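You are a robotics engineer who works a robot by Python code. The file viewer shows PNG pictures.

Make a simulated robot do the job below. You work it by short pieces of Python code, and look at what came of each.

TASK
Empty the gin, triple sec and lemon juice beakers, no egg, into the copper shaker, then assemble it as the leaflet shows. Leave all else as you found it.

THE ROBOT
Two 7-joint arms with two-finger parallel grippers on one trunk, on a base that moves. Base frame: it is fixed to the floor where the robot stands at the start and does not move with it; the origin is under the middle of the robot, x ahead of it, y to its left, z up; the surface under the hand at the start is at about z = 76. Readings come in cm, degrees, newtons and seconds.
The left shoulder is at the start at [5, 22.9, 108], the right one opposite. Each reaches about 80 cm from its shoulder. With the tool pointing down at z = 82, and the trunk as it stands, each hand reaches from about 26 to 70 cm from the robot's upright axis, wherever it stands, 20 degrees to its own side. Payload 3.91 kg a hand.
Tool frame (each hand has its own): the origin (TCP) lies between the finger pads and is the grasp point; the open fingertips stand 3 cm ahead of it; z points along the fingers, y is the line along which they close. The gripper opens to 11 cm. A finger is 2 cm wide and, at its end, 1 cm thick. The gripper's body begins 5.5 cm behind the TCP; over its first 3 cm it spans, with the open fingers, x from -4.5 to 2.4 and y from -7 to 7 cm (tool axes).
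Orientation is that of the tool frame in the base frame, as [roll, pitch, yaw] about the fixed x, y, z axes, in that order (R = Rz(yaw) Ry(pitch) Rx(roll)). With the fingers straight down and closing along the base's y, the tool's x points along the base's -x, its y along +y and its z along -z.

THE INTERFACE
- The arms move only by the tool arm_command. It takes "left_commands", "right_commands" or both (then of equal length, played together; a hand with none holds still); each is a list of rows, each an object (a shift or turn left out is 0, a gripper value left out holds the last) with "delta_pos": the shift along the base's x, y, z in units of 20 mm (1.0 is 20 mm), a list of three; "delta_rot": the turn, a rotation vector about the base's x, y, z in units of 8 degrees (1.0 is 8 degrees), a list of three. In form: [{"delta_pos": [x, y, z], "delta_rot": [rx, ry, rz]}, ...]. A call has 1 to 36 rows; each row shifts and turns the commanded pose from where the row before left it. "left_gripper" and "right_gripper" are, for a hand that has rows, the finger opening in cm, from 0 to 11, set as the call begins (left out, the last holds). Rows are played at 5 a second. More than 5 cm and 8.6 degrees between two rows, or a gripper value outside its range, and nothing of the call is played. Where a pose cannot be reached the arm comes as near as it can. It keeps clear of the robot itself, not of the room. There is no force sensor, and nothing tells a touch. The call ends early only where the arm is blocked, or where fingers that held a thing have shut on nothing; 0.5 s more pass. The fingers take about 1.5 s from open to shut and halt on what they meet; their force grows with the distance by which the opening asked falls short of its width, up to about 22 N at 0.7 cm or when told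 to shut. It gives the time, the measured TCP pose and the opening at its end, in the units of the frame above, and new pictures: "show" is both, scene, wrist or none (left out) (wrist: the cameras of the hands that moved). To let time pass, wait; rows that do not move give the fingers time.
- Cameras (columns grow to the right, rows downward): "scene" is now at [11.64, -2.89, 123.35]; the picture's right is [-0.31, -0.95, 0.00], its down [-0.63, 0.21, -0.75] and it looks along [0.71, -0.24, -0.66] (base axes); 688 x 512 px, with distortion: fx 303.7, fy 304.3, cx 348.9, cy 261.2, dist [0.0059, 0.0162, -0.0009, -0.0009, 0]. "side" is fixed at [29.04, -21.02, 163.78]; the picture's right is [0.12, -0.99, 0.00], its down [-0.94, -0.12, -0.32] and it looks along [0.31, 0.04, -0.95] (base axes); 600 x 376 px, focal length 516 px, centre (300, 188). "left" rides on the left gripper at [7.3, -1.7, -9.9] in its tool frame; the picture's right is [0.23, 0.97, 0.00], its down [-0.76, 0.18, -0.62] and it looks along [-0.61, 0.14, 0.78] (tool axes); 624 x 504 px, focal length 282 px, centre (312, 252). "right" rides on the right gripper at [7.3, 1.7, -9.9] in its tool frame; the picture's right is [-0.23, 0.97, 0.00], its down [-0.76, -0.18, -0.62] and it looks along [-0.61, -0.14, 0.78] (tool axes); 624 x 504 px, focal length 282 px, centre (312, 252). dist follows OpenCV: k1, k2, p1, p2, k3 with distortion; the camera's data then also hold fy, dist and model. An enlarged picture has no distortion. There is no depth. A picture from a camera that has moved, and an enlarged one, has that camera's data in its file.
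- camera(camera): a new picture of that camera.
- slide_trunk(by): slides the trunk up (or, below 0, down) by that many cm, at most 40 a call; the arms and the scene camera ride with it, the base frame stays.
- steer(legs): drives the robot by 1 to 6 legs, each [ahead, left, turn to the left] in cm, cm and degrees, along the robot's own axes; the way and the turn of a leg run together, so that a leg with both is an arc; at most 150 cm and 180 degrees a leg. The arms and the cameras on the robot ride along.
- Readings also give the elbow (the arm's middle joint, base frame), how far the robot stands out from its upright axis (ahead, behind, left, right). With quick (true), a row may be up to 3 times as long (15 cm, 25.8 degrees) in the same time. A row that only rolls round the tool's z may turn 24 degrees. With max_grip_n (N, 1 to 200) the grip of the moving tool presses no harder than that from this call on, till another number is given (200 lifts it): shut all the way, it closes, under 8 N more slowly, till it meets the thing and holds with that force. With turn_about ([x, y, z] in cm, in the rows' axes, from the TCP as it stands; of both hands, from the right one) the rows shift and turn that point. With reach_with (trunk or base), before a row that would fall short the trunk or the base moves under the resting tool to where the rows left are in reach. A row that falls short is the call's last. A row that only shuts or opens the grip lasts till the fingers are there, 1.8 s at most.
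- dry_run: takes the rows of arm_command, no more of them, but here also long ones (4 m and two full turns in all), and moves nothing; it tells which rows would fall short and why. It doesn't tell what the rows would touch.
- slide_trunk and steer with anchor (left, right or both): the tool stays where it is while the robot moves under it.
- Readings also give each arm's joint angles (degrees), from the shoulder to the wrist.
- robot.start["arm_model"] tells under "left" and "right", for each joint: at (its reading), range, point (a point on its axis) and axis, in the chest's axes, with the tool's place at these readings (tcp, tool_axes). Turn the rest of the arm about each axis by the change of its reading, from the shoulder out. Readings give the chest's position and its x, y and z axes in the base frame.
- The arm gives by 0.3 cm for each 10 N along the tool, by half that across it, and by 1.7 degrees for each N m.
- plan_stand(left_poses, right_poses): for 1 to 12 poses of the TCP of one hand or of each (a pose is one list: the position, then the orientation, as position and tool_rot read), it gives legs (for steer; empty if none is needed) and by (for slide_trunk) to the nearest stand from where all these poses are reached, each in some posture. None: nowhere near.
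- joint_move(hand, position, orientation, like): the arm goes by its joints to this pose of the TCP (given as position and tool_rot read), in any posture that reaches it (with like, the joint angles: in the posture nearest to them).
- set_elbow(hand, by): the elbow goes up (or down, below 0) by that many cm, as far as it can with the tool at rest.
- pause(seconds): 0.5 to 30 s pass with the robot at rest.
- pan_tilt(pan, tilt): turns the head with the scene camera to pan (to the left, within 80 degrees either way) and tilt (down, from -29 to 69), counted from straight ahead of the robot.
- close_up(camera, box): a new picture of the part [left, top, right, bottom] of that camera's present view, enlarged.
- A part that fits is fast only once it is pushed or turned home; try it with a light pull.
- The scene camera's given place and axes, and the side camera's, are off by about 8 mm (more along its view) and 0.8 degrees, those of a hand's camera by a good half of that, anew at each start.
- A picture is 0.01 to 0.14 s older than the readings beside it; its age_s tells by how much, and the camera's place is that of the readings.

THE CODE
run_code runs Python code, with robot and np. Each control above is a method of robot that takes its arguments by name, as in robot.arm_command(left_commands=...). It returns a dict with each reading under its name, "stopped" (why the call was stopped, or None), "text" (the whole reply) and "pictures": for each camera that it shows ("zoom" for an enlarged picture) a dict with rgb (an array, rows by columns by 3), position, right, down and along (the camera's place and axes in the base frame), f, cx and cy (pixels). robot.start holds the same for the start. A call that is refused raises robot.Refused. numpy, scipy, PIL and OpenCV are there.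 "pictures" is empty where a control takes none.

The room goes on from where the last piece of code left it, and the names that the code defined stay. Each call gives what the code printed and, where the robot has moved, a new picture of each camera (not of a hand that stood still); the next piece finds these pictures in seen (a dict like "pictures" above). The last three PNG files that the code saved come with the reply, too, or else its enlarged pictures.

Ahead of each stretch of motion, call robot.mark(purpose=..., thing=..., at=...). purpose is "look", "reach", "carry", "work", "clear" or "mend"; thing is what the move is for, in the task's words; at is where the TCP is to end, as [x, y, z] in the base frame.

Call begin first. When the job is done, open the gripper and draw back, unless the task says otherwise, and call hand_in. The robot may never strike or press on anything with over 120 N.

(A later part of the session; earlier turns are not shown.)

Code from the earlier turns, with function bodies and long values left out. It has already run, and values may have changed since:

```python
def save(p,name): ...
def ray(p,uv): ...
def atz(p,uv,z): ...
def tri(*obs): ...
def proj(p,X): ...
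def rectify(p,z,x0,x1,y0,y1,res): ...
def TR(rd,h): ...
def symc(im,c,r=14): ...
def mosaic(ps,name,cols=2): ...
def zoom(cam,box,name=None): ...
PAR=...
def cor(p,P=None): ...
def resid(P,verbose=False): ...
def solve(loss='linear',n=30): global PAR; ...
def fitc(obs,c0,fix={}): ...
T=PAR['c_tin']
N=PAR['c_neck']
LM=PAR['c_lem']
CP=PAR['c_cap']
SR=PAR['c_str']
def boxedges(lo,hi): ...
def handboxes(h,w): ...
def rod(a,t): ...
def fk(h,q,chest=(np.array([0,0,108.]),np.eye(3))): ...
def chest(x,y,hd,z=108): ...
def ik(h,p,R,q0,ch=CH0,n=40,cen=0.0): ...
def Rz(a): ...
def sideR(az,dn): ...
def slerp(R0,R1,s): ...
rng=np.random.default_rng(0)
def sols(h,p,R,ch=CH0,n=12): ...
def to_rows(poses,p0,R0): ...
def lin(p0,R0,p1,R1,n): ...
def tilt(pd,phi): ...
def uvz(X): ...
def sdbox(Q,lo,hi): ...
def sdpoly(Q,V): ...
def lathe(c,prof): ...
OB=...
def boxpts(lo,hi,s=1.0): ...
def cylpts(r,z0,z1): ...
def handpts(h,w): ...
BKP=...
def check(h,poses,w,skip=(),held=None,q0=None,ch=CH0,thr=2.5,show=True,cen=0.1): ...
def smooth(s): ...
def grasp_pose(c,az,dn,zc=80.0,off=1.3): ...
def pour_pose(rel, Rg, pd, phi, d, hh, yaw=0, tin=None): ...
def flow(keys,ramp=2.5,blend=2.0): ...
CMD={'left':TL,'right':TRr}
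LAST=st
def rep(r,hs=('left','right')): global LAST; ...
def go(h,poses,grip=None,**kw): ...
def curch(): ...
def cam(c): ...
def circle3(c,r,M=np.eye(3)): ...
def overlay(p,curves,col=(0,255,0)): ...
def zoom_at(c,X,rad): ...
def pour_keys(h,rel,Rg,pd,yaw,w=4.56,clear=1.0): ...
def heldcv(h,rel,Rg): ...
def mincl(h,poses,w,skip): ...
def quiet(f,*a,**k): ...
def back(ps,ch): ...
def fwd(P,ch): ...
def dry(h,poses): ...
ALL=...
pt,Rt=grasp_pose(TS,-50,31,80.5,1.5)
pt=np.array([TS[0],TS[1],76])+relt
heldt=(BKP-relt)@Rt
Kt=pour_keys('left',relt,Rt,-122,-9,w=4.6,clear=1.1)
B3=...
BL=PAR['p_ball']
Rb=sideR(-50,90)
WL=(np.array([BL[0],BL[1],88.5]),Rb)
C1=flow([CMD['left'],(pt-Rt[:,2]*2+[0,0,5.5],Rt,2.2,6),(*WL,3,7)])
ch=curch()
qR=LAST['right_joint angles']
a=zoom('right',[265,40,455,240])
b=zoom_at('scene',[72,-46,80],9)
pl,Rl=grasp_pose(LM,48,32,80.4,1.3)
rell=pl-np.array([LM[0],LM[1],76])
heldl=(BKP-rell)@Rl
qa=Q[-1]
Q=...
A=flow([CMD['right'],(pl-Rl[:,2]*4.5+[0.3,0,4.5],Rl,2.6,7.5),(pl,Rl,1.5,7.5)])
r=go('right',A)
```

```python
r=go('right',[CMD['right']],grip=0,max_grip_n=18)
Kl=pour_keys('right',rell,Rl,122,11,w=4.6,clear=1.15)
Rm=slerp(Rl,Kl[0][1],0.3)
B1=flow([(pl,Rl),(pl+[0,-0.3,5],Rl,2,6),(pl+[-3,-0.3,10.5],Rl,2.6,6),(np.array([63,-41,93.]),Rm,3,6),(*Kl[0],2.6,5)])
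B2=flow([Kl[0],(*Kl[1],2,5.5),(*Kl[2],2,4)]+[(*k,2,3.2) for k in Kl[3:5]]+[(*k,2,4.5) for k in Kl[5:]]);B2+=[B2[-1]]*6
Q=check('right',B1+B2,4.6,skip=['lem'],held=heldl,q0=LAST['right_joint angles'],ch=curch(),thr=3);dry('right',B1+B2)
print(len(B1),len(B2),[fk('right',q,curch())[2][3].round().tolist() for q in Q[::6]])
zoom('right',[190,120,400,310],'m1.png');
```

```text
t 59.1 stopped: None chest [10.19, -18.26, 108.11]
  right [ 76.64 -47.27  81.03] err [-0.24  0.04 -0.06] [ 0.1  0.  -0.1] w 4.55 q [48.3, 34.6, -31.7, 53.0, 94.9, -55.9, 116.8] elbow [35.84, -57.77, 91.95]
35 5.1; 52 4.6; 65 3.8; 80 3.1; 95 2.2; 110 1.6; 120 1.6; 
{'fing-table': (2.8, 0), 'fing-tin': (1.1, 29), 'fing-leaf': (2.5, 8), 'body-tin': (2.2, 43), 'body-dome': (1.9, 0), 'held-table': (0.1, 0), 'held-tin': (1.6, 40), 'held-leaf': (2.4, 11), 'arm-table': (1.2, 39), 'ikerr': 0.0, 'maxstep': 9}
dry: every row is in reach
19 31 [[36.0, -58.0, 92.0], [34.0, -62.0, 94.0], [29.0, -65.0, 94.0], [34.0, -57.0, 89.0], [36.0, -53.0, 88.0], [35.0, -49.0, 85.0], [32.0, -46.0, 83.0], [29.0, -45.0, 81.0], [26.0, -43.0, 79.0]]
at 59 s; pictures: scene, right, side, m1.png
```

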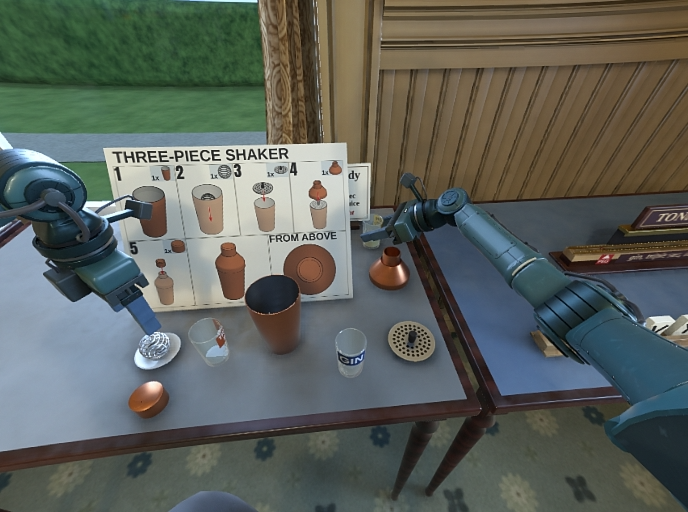

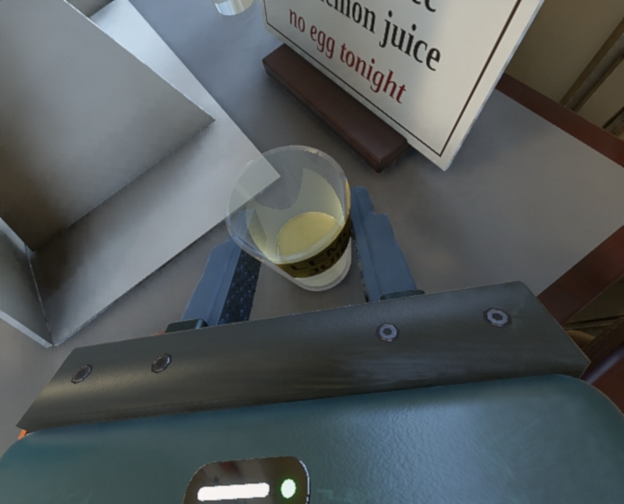

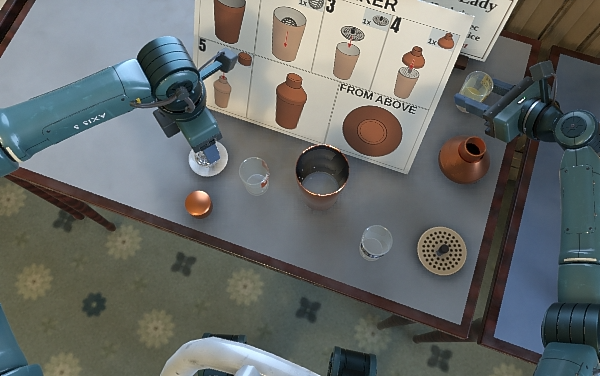

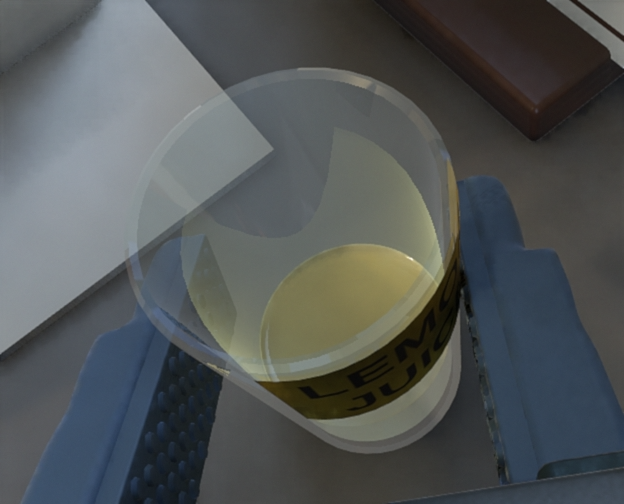

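```python
robot.mark(purpose='carry',thing='lemon juice beaker',at=Kl[0][0].round(1).tolist())
r=go('right',B1)
c=heldcv('right',rell,Rl)
mosaic([overlay(cam('right'),c),overlay(zoom_at('side',T[:3]+[2,-2,2],9),c)],'m1.png');dry('right',B2)
Q=check('right',B2,4.6,skip=['lem'],held=heldl,q0=LAST['right_joint angles'],ch=curch(),thr=4)
```

```text
t 63.2 stopped: None chest [10.24, -18.19, 107.95]
  right [ 59.07 -27.43  93.3 ] err [-0.14 -0.1  -0.01] [0.2 0.  0.3] w 4.58 q [44.7, 35.5, -41.9, 123.6, 41.6, -78.6, 165.4] elbow [34.81, -58.15, 91.02]
m1.png tile 624 504
dry: every row is in reach
{'fing-tin': (1.1, 10), 'body-tin': (2.2, 24), 'held-tin': (1.6, 21), 'arm-table': (1.0, 21), 'ikerr': 0.0, 'maxstep': 5}
at 63 s; pictures: scene, right, side, m1.png
```

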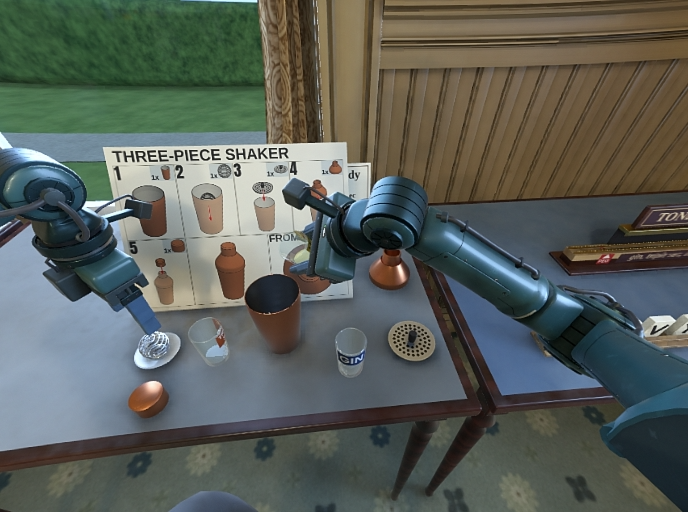

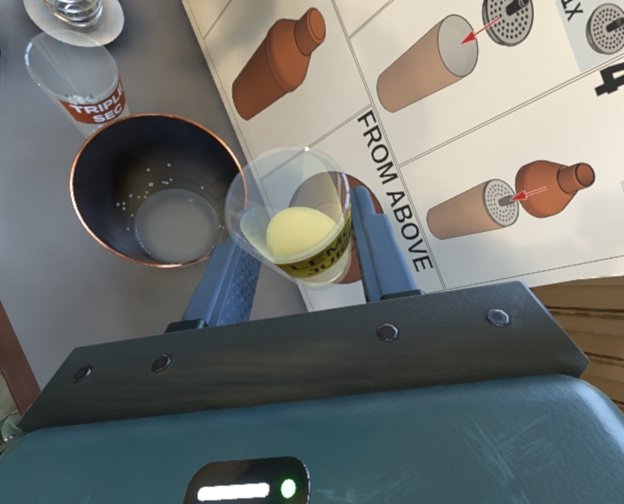

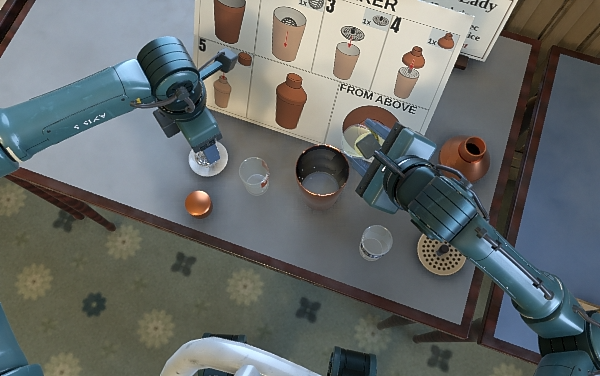

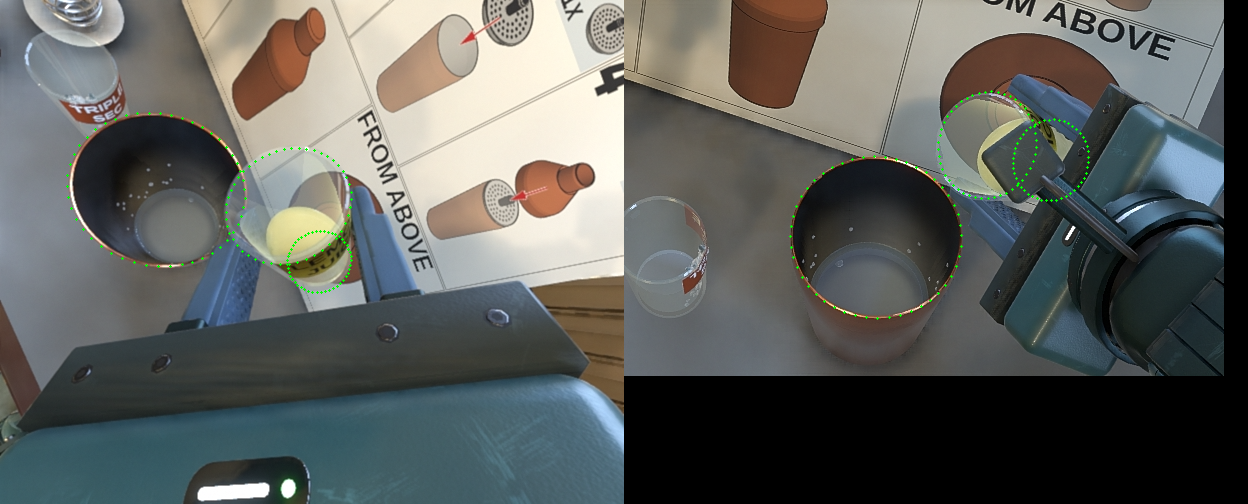

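```python
robot.mark(purpose='work',thing='pour lemon juice beaker into copper shaker',at=Kl[-1][0].round(1).tolist())
r=go('right',B2)
mosaic([zoom('right',[130,60,430,320]),zoom_at('side',T[:3],9)],'m1.png')
```

```text
t 69.5 stopped: None chest [10.36, -18.22, 108.1]
  right [ 56.24 -22.69  93.84] err [-0.07  0.01 -0.  ] [ 0.   0.2 -0.1] w 4.58 q [51.2, 18.8, -82.2, 121.4, -34.1, -105.1, 127.9] elbow [38.71, -49.24, 89.49]
m1.png tile 624 504
at 70 s; pictures: scene, right, side, m1.png
```

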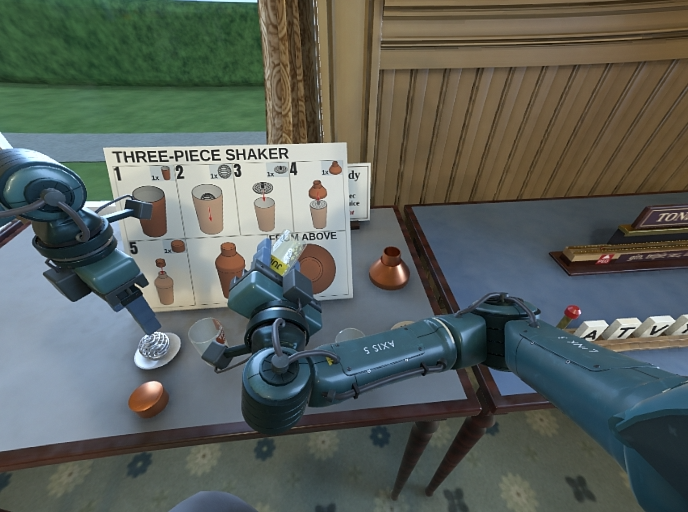

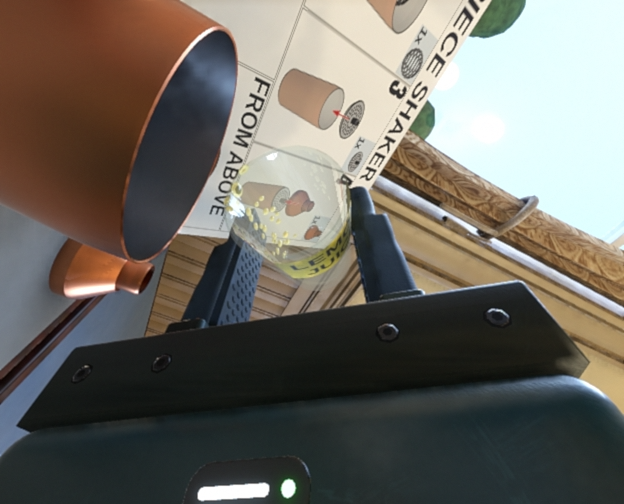

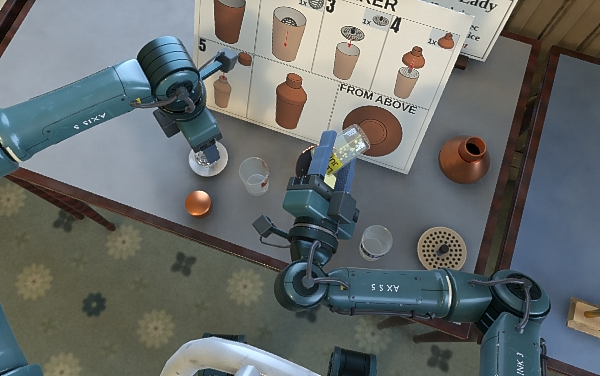

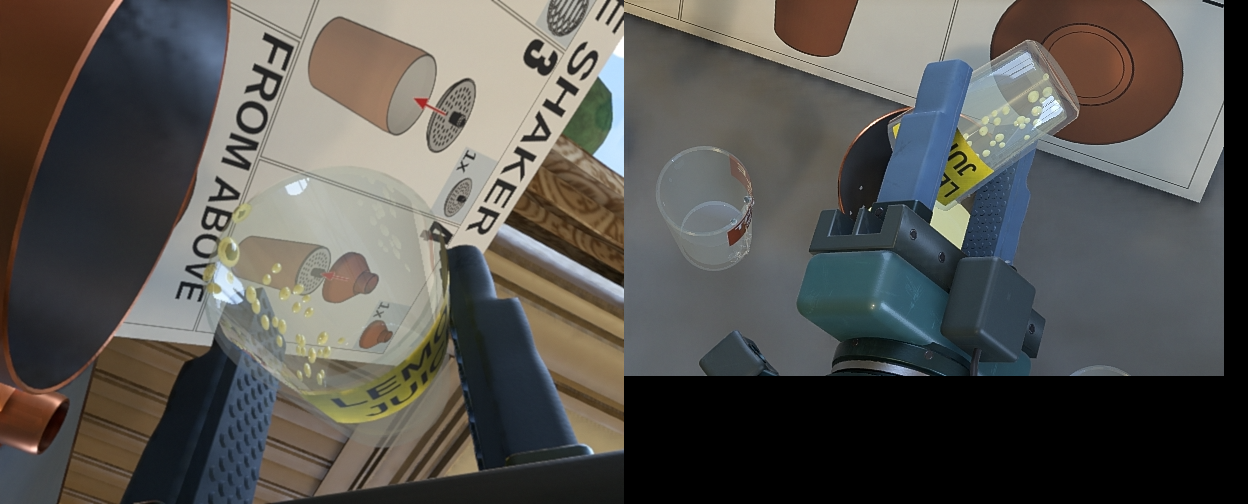

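```python
B3=flow([Kl[-1]]+[(*k,3,7.5) for k in Kl[-2::-1]]+[(np.array([63,-41,93.2]),Rm,3,7),(pl+[-3,-0.3,10.5],Rl,3.2,6),(pl+[0,-0.2,5],Rl,3,6),(pl+[0,0,0.8],Rl,1.8,6),(pl+[0,0,-0.04],Rl,0.5,6)])
check('right',B3,4.6,skip=['lem'],held=heldl,q0=LAST['right_joint angles'],ch=curch());dry('right',B3);print(len(B3))
robot.mark(purpose='carry',thing='lemon juice beaker',at=pl.round(1).tolist())
r=go('right',B3)
a=zoom('left',[240,95,400,275]);b=zoom_at('side',T[:3]+[0,0,-3],9);c=zoom_at('scene',SR[:3],5)
mosaic([overlay(a,ALL),overlay(b,ALL),overlay(c,ALL)],'m1.png')
```

```text
{'fing-tin': (1.1, 6), 'body-tin': (2.2, 0), 'body-dome': (1.9, 29), 'held-table': (-0.0, 29), 'held-tin': (1.6, 1), 'held-leaf': (2.4, 17), 'arm-table': (1.1, 7), 'ikerr': 0.0, 'maxstep': 9}
dry: every row is in reach
30
t 75.8 stopped: None chest [10.35, -18.22, 108.09]
  right [ 76.49 -47.29  81.19] err [-0.39  0.02  0.14] [ 0.  -0.3 -0.2] w 4.58 q [43.6, 17.2, 7.4, 54.0, 59.7, -73.6, 112.7] elbow [37.05, -50.49, 87.91]
m1.png tile 688 510
at 76 s; pictures: scene, right, side, m1.png
```

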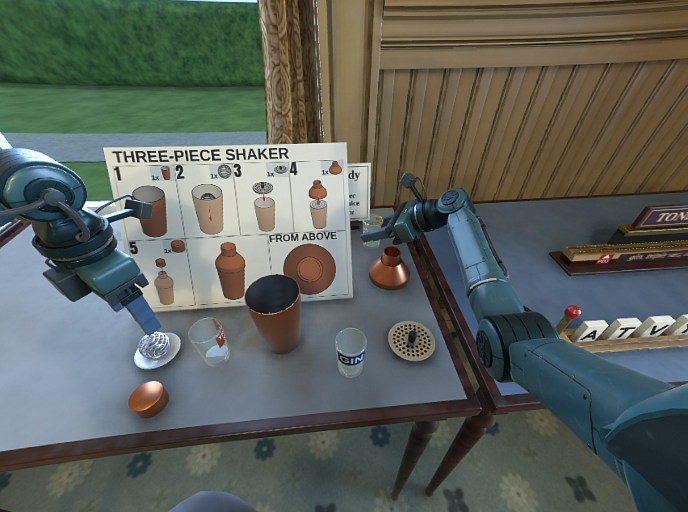

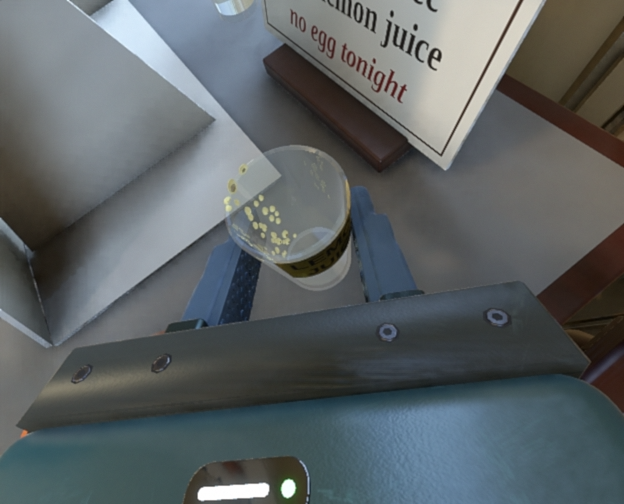

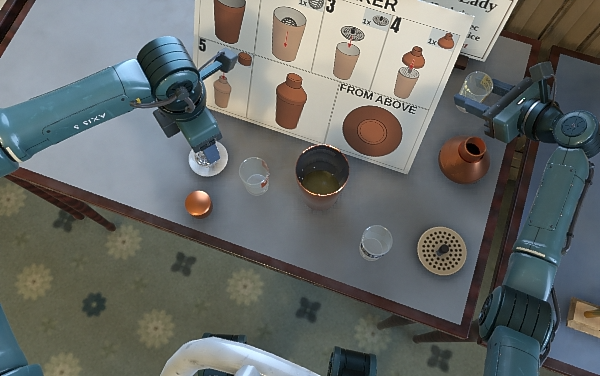

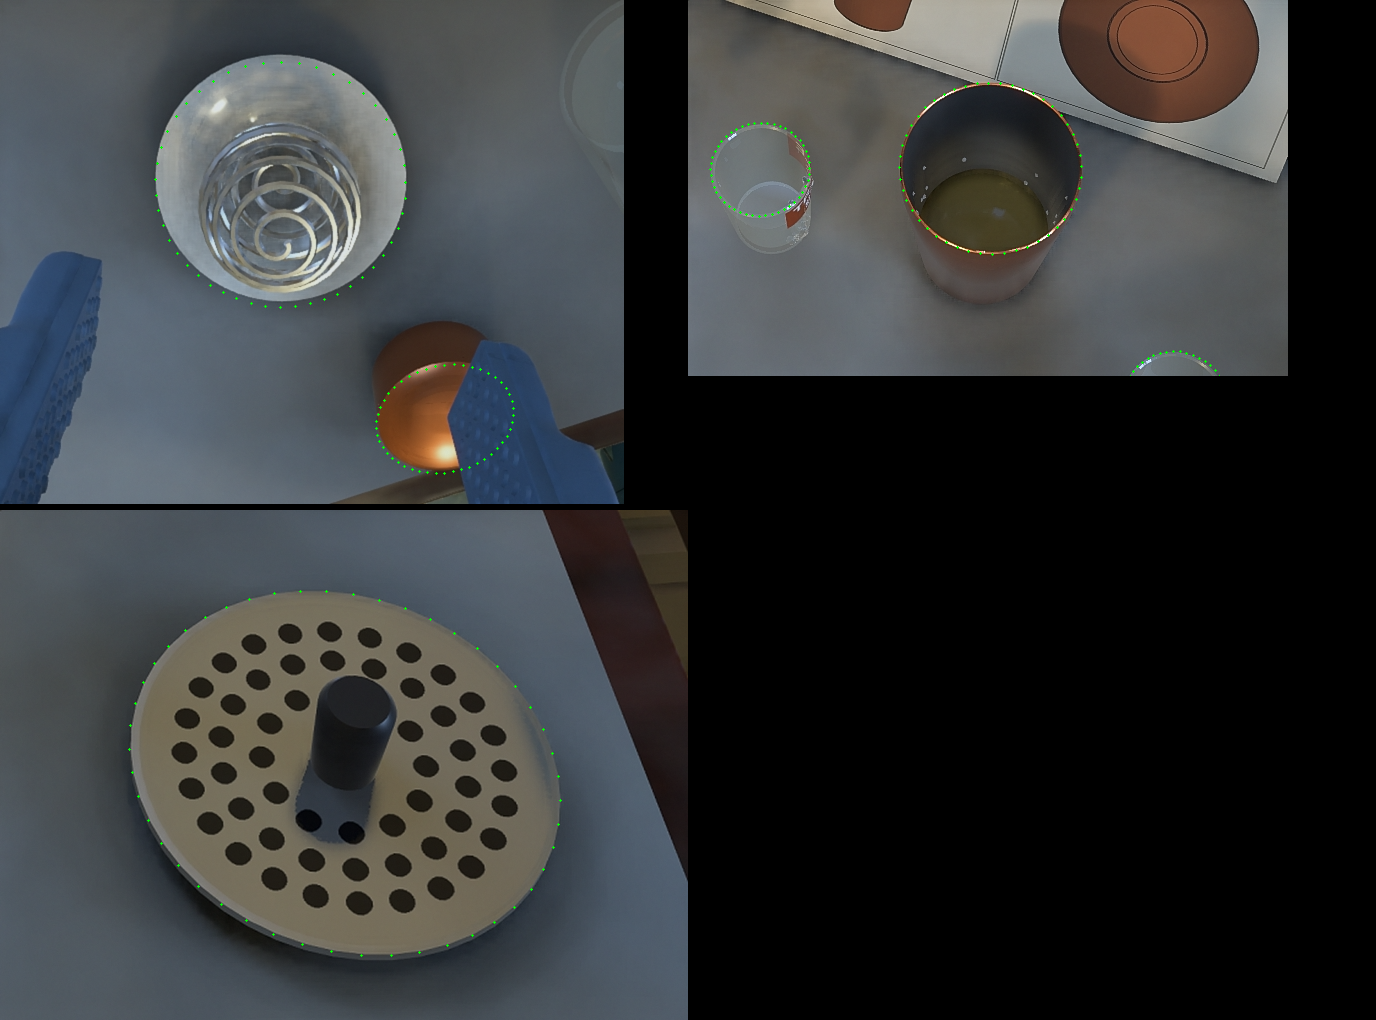

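```python
for az in (130,150,167):
    Rs=sideR(az,90);WR=(np.array([SR[0],SR[1],88.]),Rs)
    C2=flow([CMD['right'],(pl-Rl[:,2]*3+[0,0,6],Rl,2.2,6),(np.array([62,-47,92]),slerp(Rl,Rs,0.5),3,7.5),(*WR,3,7.5)])
    rest=[(np.array(p),Rs) for p in([SR[0],SR[1],80.2],[SR[0],SR[1],93],[T[0],T[1],96],[T[0],T[1],92],[60,-44,94],[N[0],N[1],90],[N[0],N[1],83.8],[N[0],N[1],95],[T[0],T[1],100],[T[0],T[1],95])]
    Q=check('right',C2,7.2,q0=LAST['right_joint angles'],ch=curch(),thr=3);print(len(C2),Q[-1].round())
    Q=check('right',rest,4,q0=Q[-1],ch=curch(),thr=4,skip=['str','dome','tin','table']);print(Q[[0,3,6,8]].round())
    dry('right',C2[::2]+rest)
```

```text
{'fing-table': (2.8, 0), 'fing-lem': (1.2, 2), 'fing-dome': (2.2, 0), 'fing-leaf': (2.6, 0), 'fing-card': (2.2, 0), 'body-dome': (1.9, 1), 'ikerr': 0.0, 'maxstep': 5}
21 [  53.   55.  -48.  122.   77. -109.  107.]
{'body-leaf': (2.8, 6), 'ikerr': 0.01, 'maxstep': 41}
[[  45.   55.  -54.  119.   68.  -98.  104.]
 [  78.   15.  -69.   90.   77. -108.  121.]
 [  72.   41.  -70.   75.   75.  -94.   81.]
 [  88.   14.  -67.   87.   87. -112.  122.]]
dry: every row is in reach
{'fing-table': (2.8, 0), 'fing-lem': (1.2, 2), 'fing-dome': (2.2, 0), 'fing-leaf': (2.6, 0), 'fing-card': (2.2, 0), 'body-dome': (1.9, 1), 'ikerr': 0.0, 'maxstep': 4}
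23 [  56.   56.  -52.  122.   79. -107.   88.]
{'body-leaf': (3.1, 6), 'ikerr': 0.01, 'maxstep': 42}
[[  48.   57.  -58.  119.   69.  -96.   85.]
 [  78.   15.  -69.   90.   78. -107.  101.]
 [  72.   41.  -70.   75.   75.  -94.   61.]
 [  88.   14.  -68.   87.   87. -112.  102.]]
dry: every row is in reach
{'fing-table': (2.8, 0), 'fing-lem': (1.2, 2), 'fing-dome': (2.2, 0), 'fing-leaf': (2.6, 0), 'fing-card': (2.2, 0), 'body-dome': (1.9, 1), 'ikerr': 0.0, 'maxstep': 4}
25 [  58.   57.  -54.  122.   79. -105.   71.]
{'body-leaf': (3.1, 6), 'ikerr': 0.01, 'maxstep': 42}
[[  51.   57.  -61.  119.   70.  -95.   68.]
 [  79.   15.  -70.   90.   79. -107.   84.]
 [  73.   41.  -71.   75.   76.  -94.   45.]
 [  89.   14.  -69.   87.   88. -111.   85.]]
dry: every row is in reach
at 76 s; pictures: scene, side
```

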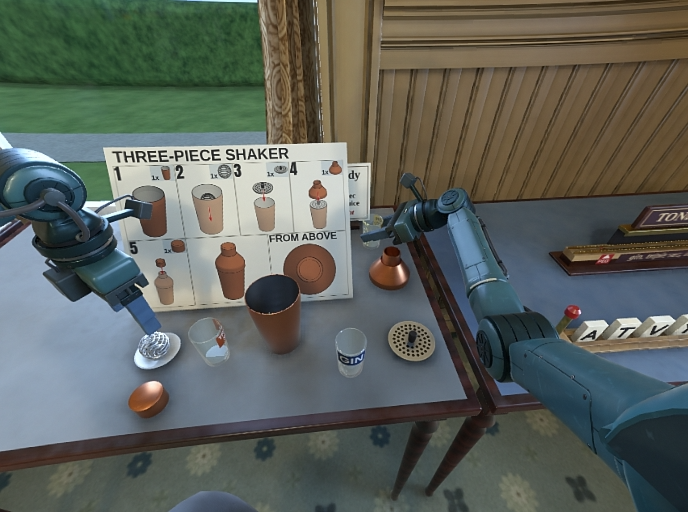

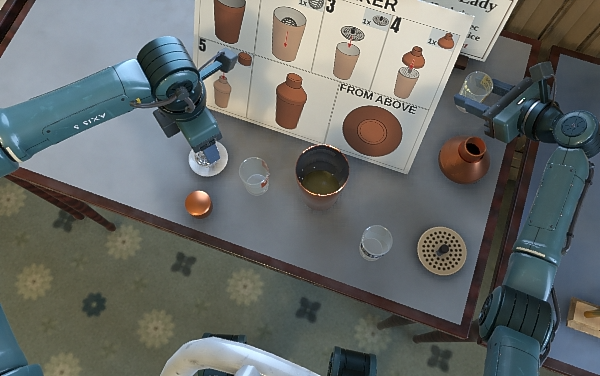

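```python
Rs=sideR(150,90);WR=(np.array([SR[0],SR[1],88.]),Rs)
C2=flow([CMD['right'],(pl-Rl[:,2]*3+[0,0,6],Rl,2.2,6),(np.array([62,-47,92]),slerp(Rl,Rs,0.5),3,7.5),(*WR,3,7.5)])
robot.mark(purpose='clear',thing='lemon juice beaker',at=WR[0].round(1).tolist())
r=go('right',[CMD['right']],grip=7.2)
r=go('right',C2);rep(r,('left',))
a=zoom('left',[250,100,370,215]);b=zoom_at('right',SR[:3],5.5)
mosaic([overlay(a,ALL),overlay(b,ALL)],'m1.png')
```

```text
t 77.0 stopped: None chest [10.35, -18.22, 108.08]
  right [ 76.63 -47.22  80.97] err [-0.25  0.09 -0.08] [-0.1 -0.2  0.2] w 7.19 q [43.9, 17.3, 7.4, 53.3, 60.0, -73.9, 112.0] elbow [37.55, -50.51, 88.1]
t 82.0 stopped: None chest [10.35, -18.23, 108.1]
  right [ 48.41 -42.75  88.01] err [-0.16 -0.1   0.01] [0.1 0.3 0.1] w 7.19 q [58.9, 57.1, -55.3, 121.4, 80.1, -105.0, 88.0] elbow [31.43, -66.29, 99.73]
t 82.0 stopped: None chest [10.35, -18.23, 108.1]
  left [60.17 -0.74 88.76] err [-0.03 -0.35  0.26] [-0.2 -0.3 -0.2] w 7.16 q [94.6, 38.2, -97.1, 92.2, -86.7, 85.4, 3.4] elbow [41.07, 22.03, 110.16]
m1.png tile 624 504
at 82 s; pictures: scene, right, side, m1.png
```

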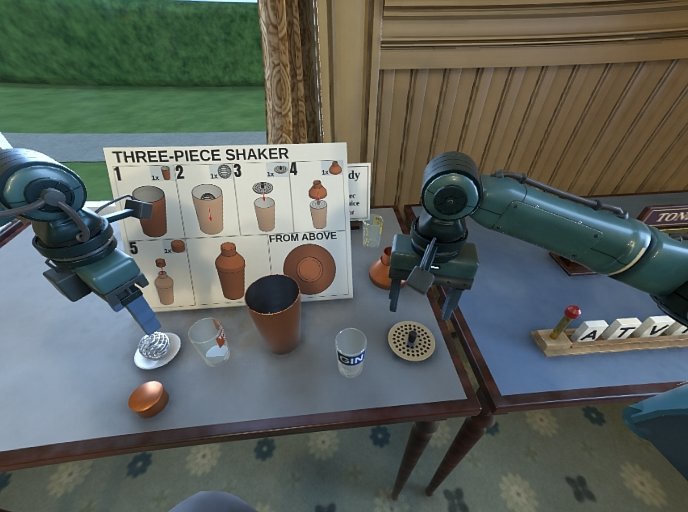

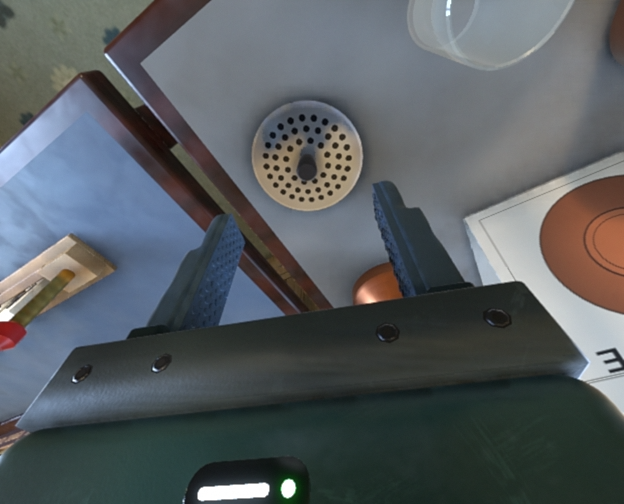

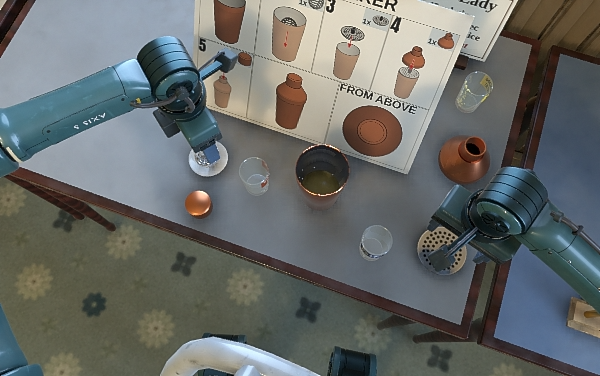

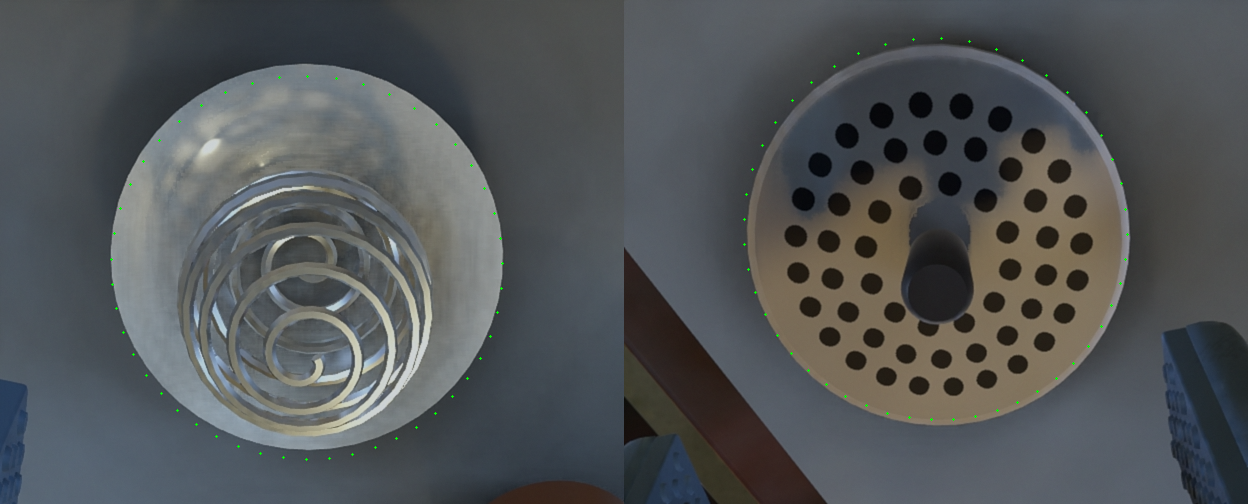

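```python
D=PAR['c_dish']
cd=fitc([(a,[(111,257),(306,64),(503,257),(308,450)])],list(D),{3:D[3]});print(cd)
cd2=fitc([(a,[(111,257),(306,64),(503,257),(308,450)])],list(D),{2:D[2]+0.15});print(cd2)
bl=atz(cor(a),(305,304),78.7);print('ball',bl,128/a['f']*((bl-cor(a)['position'])@a['along']))
off=cd2[0][:3]-D[:3];tl,Rlm=TR(LAST,'left');print('true left',tl-off,CMD['left'][0])
CMD['left']=(tl-off,CMD['left'][1])
pb=np.array([bl[0]-off[0],bl[1]-off[1],80.75])
cs=fitc([(b,[(124,235),(316,44),(506,237),(316,425)])],list(SR),{3:SR[3]});print('strainer',cs,SR)
A=flow([CMD['left'],(pb,Rb,1.6,6)]);check('left',A,6.4)
robot.mark(purpose='reach',thing='whisk ball of the shaker',at=pb.round(1).tolist())
r=go('left',A,grip=6.4)
r=go('left',[CMD['left']],grip=0,max_grip_n=10)
mosaic([zoom('left',[200,150,420,330]),zoom_at('scene',pb-[0,0,2],5)],'m1.png')
```

```text
(array([60.36, -0.47, 77.11,  3.51]), array([-0.,  0., -0.,  0.]))
(array([60.43, -0.53, 77.33,  3.47]), array([-0.,  0., -0.,  0.]))
ball [60.46782871 -0.53819505 78.7       ] 2.167692115834999
true left [59.96481908 -0.58453577 88.61073086] [60.20098921 -0.38777094 88.5       ]
strainer (array([ 48.69, -42.67,  76.94,   4.17]), array([-0.01,  0.01, -0.01,  0.01])) [ 48.56631648 -42.64863274  76.8979084    4.17493153]
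{'fing-table': (1.7, 8), 'fing-dish': (0.5, 8), 'fing-ball': (0.9, 8)}
t 84.0 stopped: None chest [10.36, -18.22, 108.1]
  left [60.37 -0.52 80.83] err [ 0.11 -0.14  0.08] [-0.2 -0.3 -0.2] w 6.34 q [86.7, 37.1, -100.1, 89.6, -92.7, 77.6, 2.8] elbow [40.98, 21.58, 106.11]
t 85.6 stopped: None chest [10.35, -18.22, 108.1]
  left [60.37 -0.53 80.83] err [ 0.11 -0.15  0.08] [-0.2 -0.3 -0.2] w 4.28 q [86.7, 37.1, -100.1, 89.6, -92.8, 77.6, 2.8] elbow [40.98, 22.12, 106.15]
m1.png tile 688 510
at 86 s; pictures: scene, left, side, m1.png
```

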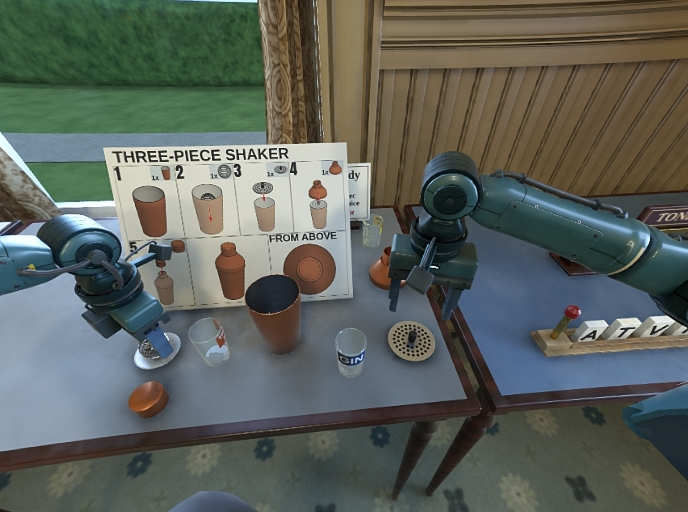

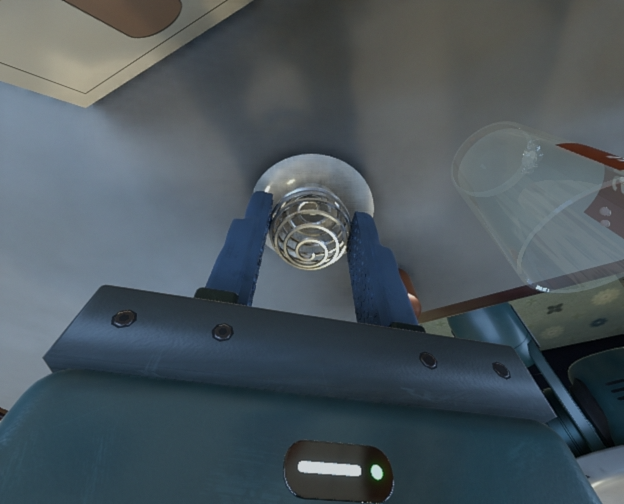

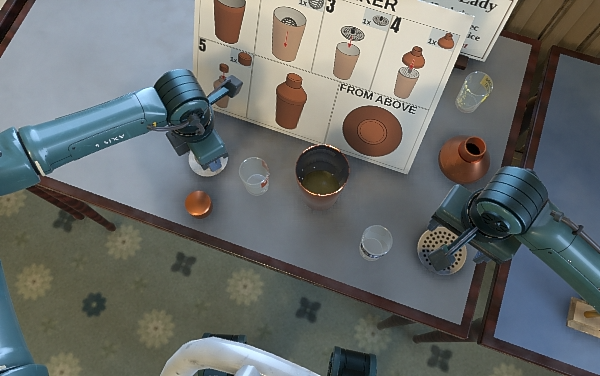

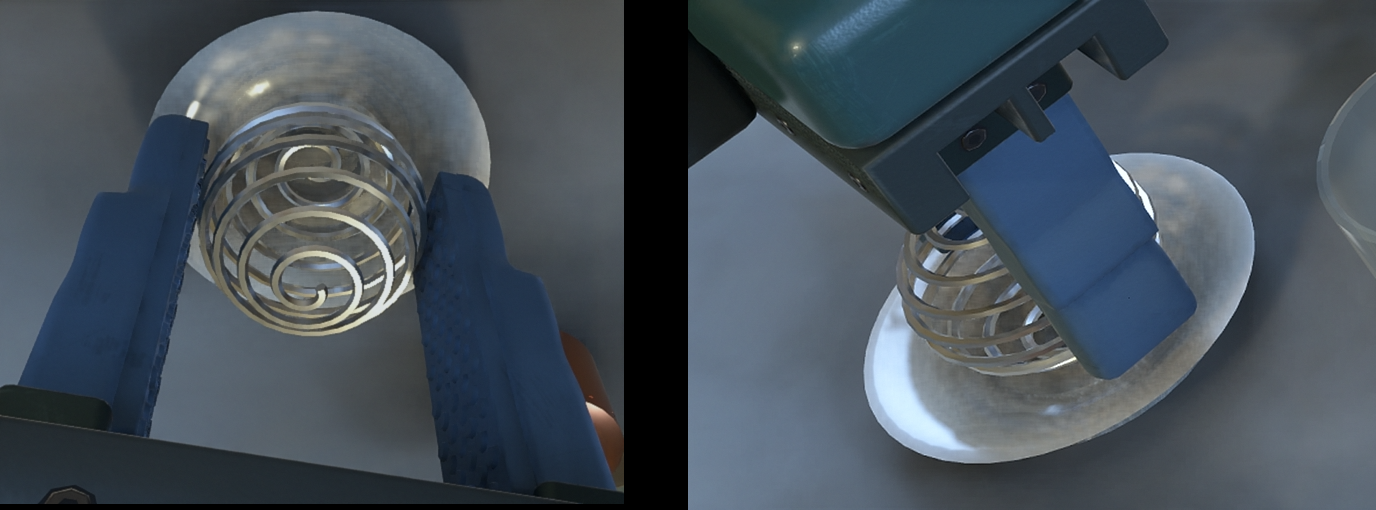

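```python
pd_=np.array([T[0],T[1],90.3])
B=flow([CMD['left'],(pb+[0,0,6],Rb,2.4,6),(np.array([58.6,-9,95]),Rb,3,6),(np.array([T[0],T[1],95]),Rb,2.8,6),(pd_,Rb,1.2,6)])
sph=rng.normal(size=(300,3));sph=sph/np.linalg.norm(sph,axis=1)[:,None]*2.2+[0,0,2.1]
check('left',B[:-7],4.3,skip=['ball','dish'],held=sph);dry('left',B);print([p.round(1).tolist() for p,R in B[-8:]])
robot.mark(purpose='carry',thing='whisk ball of the shaker',at=pd_.round(1).tolist())
r=go('left',B)
a=zoom('left',[190,110,430,330])
mosaic([overlay(a,ALL),zoom_at('scene',T[:3],6)],'m1.png')
```

```text
{'fing-table': (1.9, 0), 'held-table': (0.6, 0), 'held-tin': (2.2, 11)}
dry: every row is in reach
[[56.9, -17.9, 95.0], [56.5, -19.8, 94.7], [56.4, -20.8, 93.9], [56.3, -20.9, 92.9], [56.3, -20.9, 91.7], [56.3, -20.9, 90.8], [56.3, -20.9, 90.4], [56.3, -20.9, 90.3]]
t 89.7 stopped: None chest [10.35, -18.22, 108.11]
  left [ 56.59 -21.15  90.53] err [ 0.25 -0.26  0.23] [ 0.   0.1 -0.2] w 4.27 q [95.5, 8.1, -94.7, 81.7, -84.0, 86.9, 23.0] elbow [46.05, 6.83, 110.8]
m1.png tile 688 510
at 90 s; pictures: scene, left, side, m1.png
```

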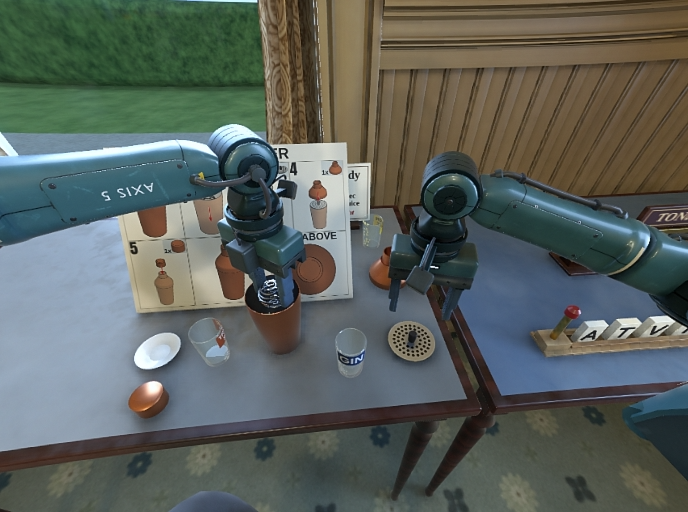

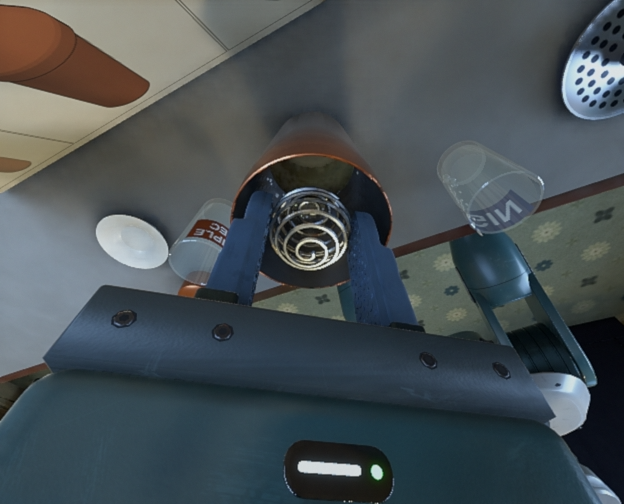

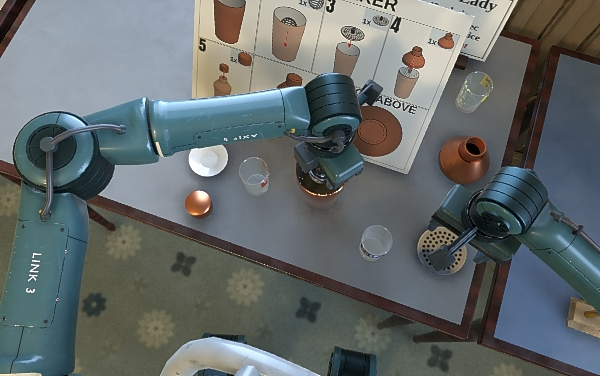

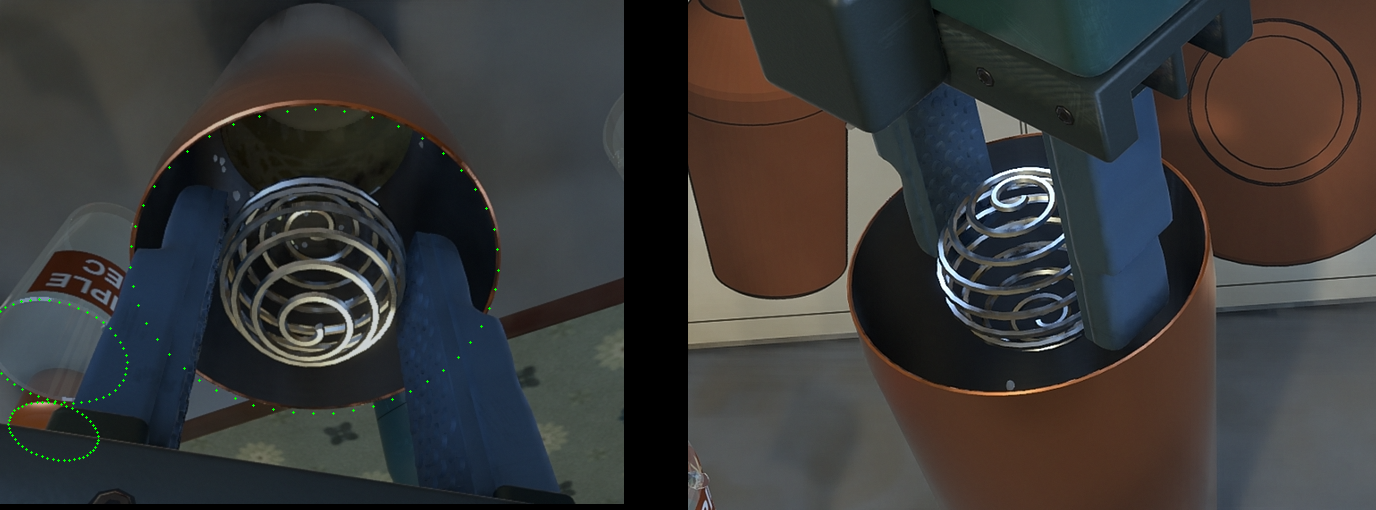

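```python
WL=(np.array([CP[0],CP[1],87.5]),Rb)
C3=flow([CMD['left'],(pd_+[0,0,4],Rb,1.8,6),(np.array([53.5,-9,93.5]),Rb,3,6),(*WL,3,6)])
check('left',C3,4.9,skip=['ball'])
robot.mark(purpose='clear',thing='whisk ball of the shaker',at=WL[0].round(1).tolist())
r=go('left',[CMD['left']]*2,grip=4.9)
r=go('left',C3);rep(r,('right',))
del OB['ball']
b=zoom_at('right',SR[:3],5.5);s1=zoom_at('side',T[:3]+[0,0,-2],6.5);s2=zoom_at('scene',T[:3],5.5);cl=zoom_at('left',CP[:3],4)
mosaic([overlay(x,ALL) for x in(b,s1,s2,cl)],'m1.png')
```

```text
{'fing-tin': (-1.1, 0)}
t 90.5 stopped: None chest [10.35, -18.22, 108.11]
  left [ 56.54 -21.14  90.48] err [ 0.2  -0.25  0.18] [ 0.   0.1 -0.2] w 4.83 q [95.5, 8.2, -94.7, 82.0, -84.0, 86.9, 23.2] elbow [46.29, 6.94, 110.89]
t 93.8 stopped: None chest [10.27, -18.26, 108.01]
  left [51.69 -0.34 87.6 ] err [0.29 0.03 0.1 ] [-0.1  0.2 -0.2] w 4.83 q [94.4, 47.2, -97.8, 113.5, -89.0, 84.6, 15.8] elbow [37.9, 25.76, 109.38]
t 93.8 stopped: None chest [10.27, -18.26, 108.01]
  right [ 48.45 -42.74  88.03] err [-0.12 -0.09  0.03] [ 0.1  0.2 -0.1] w 7.19 q [59.0, 57.0, -55.2, 121.3, 80.2, -105.1, 88.1] elbow [31.34, -66.21, 99.54]
m1.png tile 688 510
at 94 s; pictures: scene, left, side, m1.png
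```

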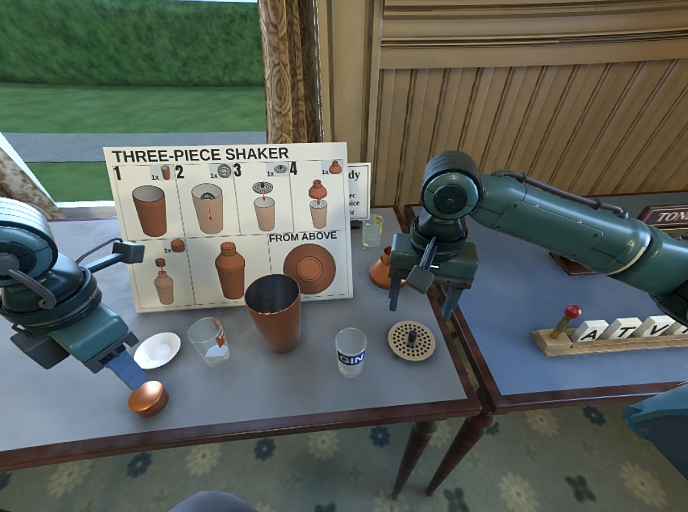

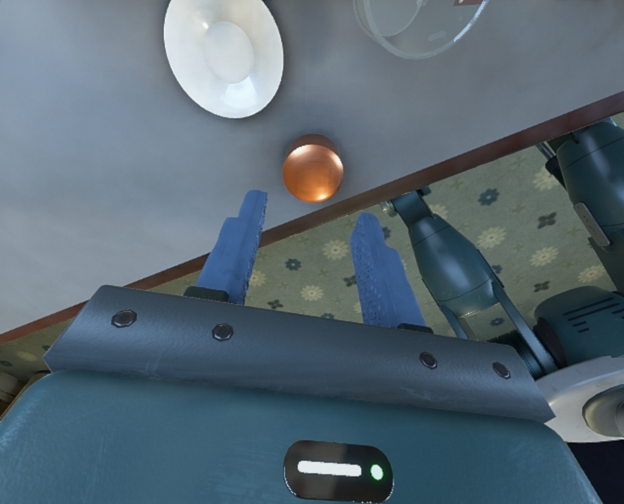

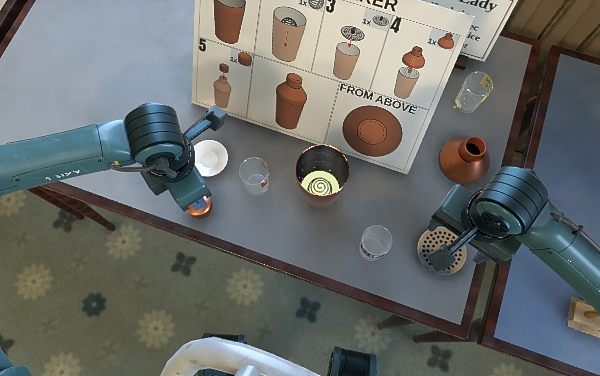

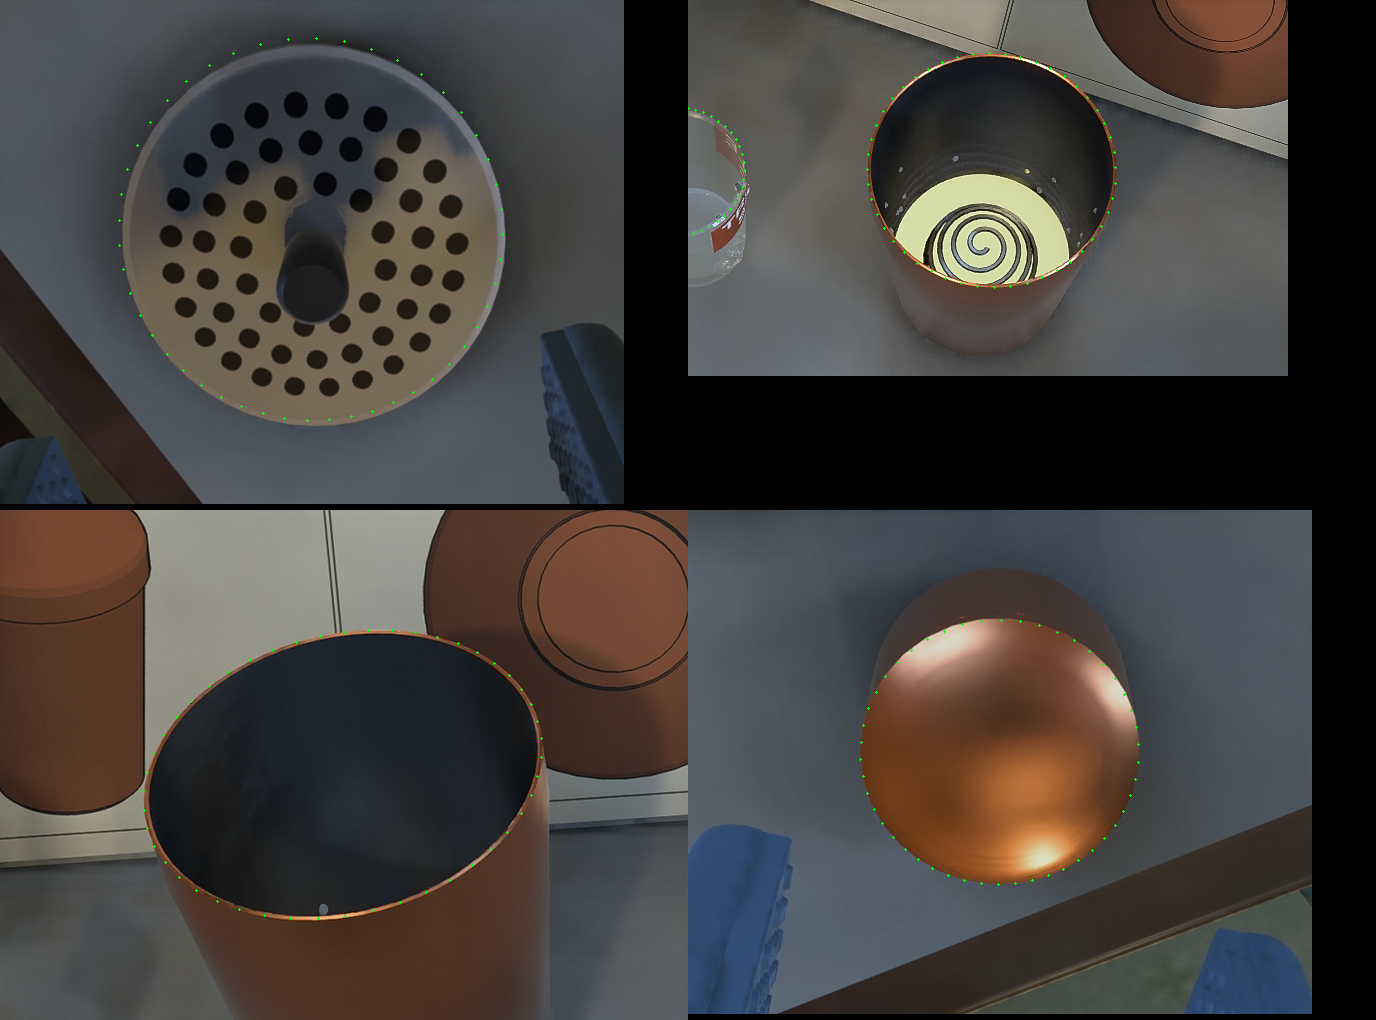

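```python
CMD['right']=(np.array([48.31,-42.73,87.98]),Rs)
ps=np.array([SR[0],SR[1],80.2])
A=flow([CMD['right'],(ps,Rs,1.6,6)]);check('right',A,3.4)
robot.mark(purpose='reach',thing='strainer of the shaker',at=ps.round(1).tolist())
r=go('right',A,grip=3.4)
a0=zoom('right',[195,120,425,320])
r=go('right',[CMD['right']],grip=0,max_grip_n=15)
a=zoom('right',[195,120,425,320]);s2=zoom_at('scene',SR[:3],5)
mosaic([overlay(a0,ALL),overlay(a,ALL),overlay(s2,ALL)],'m1.png')
```

```text
{'fing-table': (1.2, 8), 'fing-str': (0.3, 8)}
t 95.9 stopped: None chest [10.26, -18.26, 108.01]
  right [ 48.79 -42.51  80.14] err [ 0.22  0.14 -0.06] [ 0.   0.2 -0.1] w 3.39 q [50.4, 56.5, -60.1, 118.3, 70.0, -95.8, 85.2] elbow [30.32, -66.05, 96.93]
t 97.2 stopped: None chest [10.26, -18.26, 108.01]
  right [ 48.78 -42.51  80.13] err [ 0.21  0.14 -0.07] [0.1 0.3 0. ] w 1.32 q [50.4, 56.5, -60.1, 118.3, 70.0, -95.8, 85.2] elbow [30.32, -66.05, 96.93]
m1.png tile 688 510
at 97 s; pictures: scene, right, side, m1.png
```

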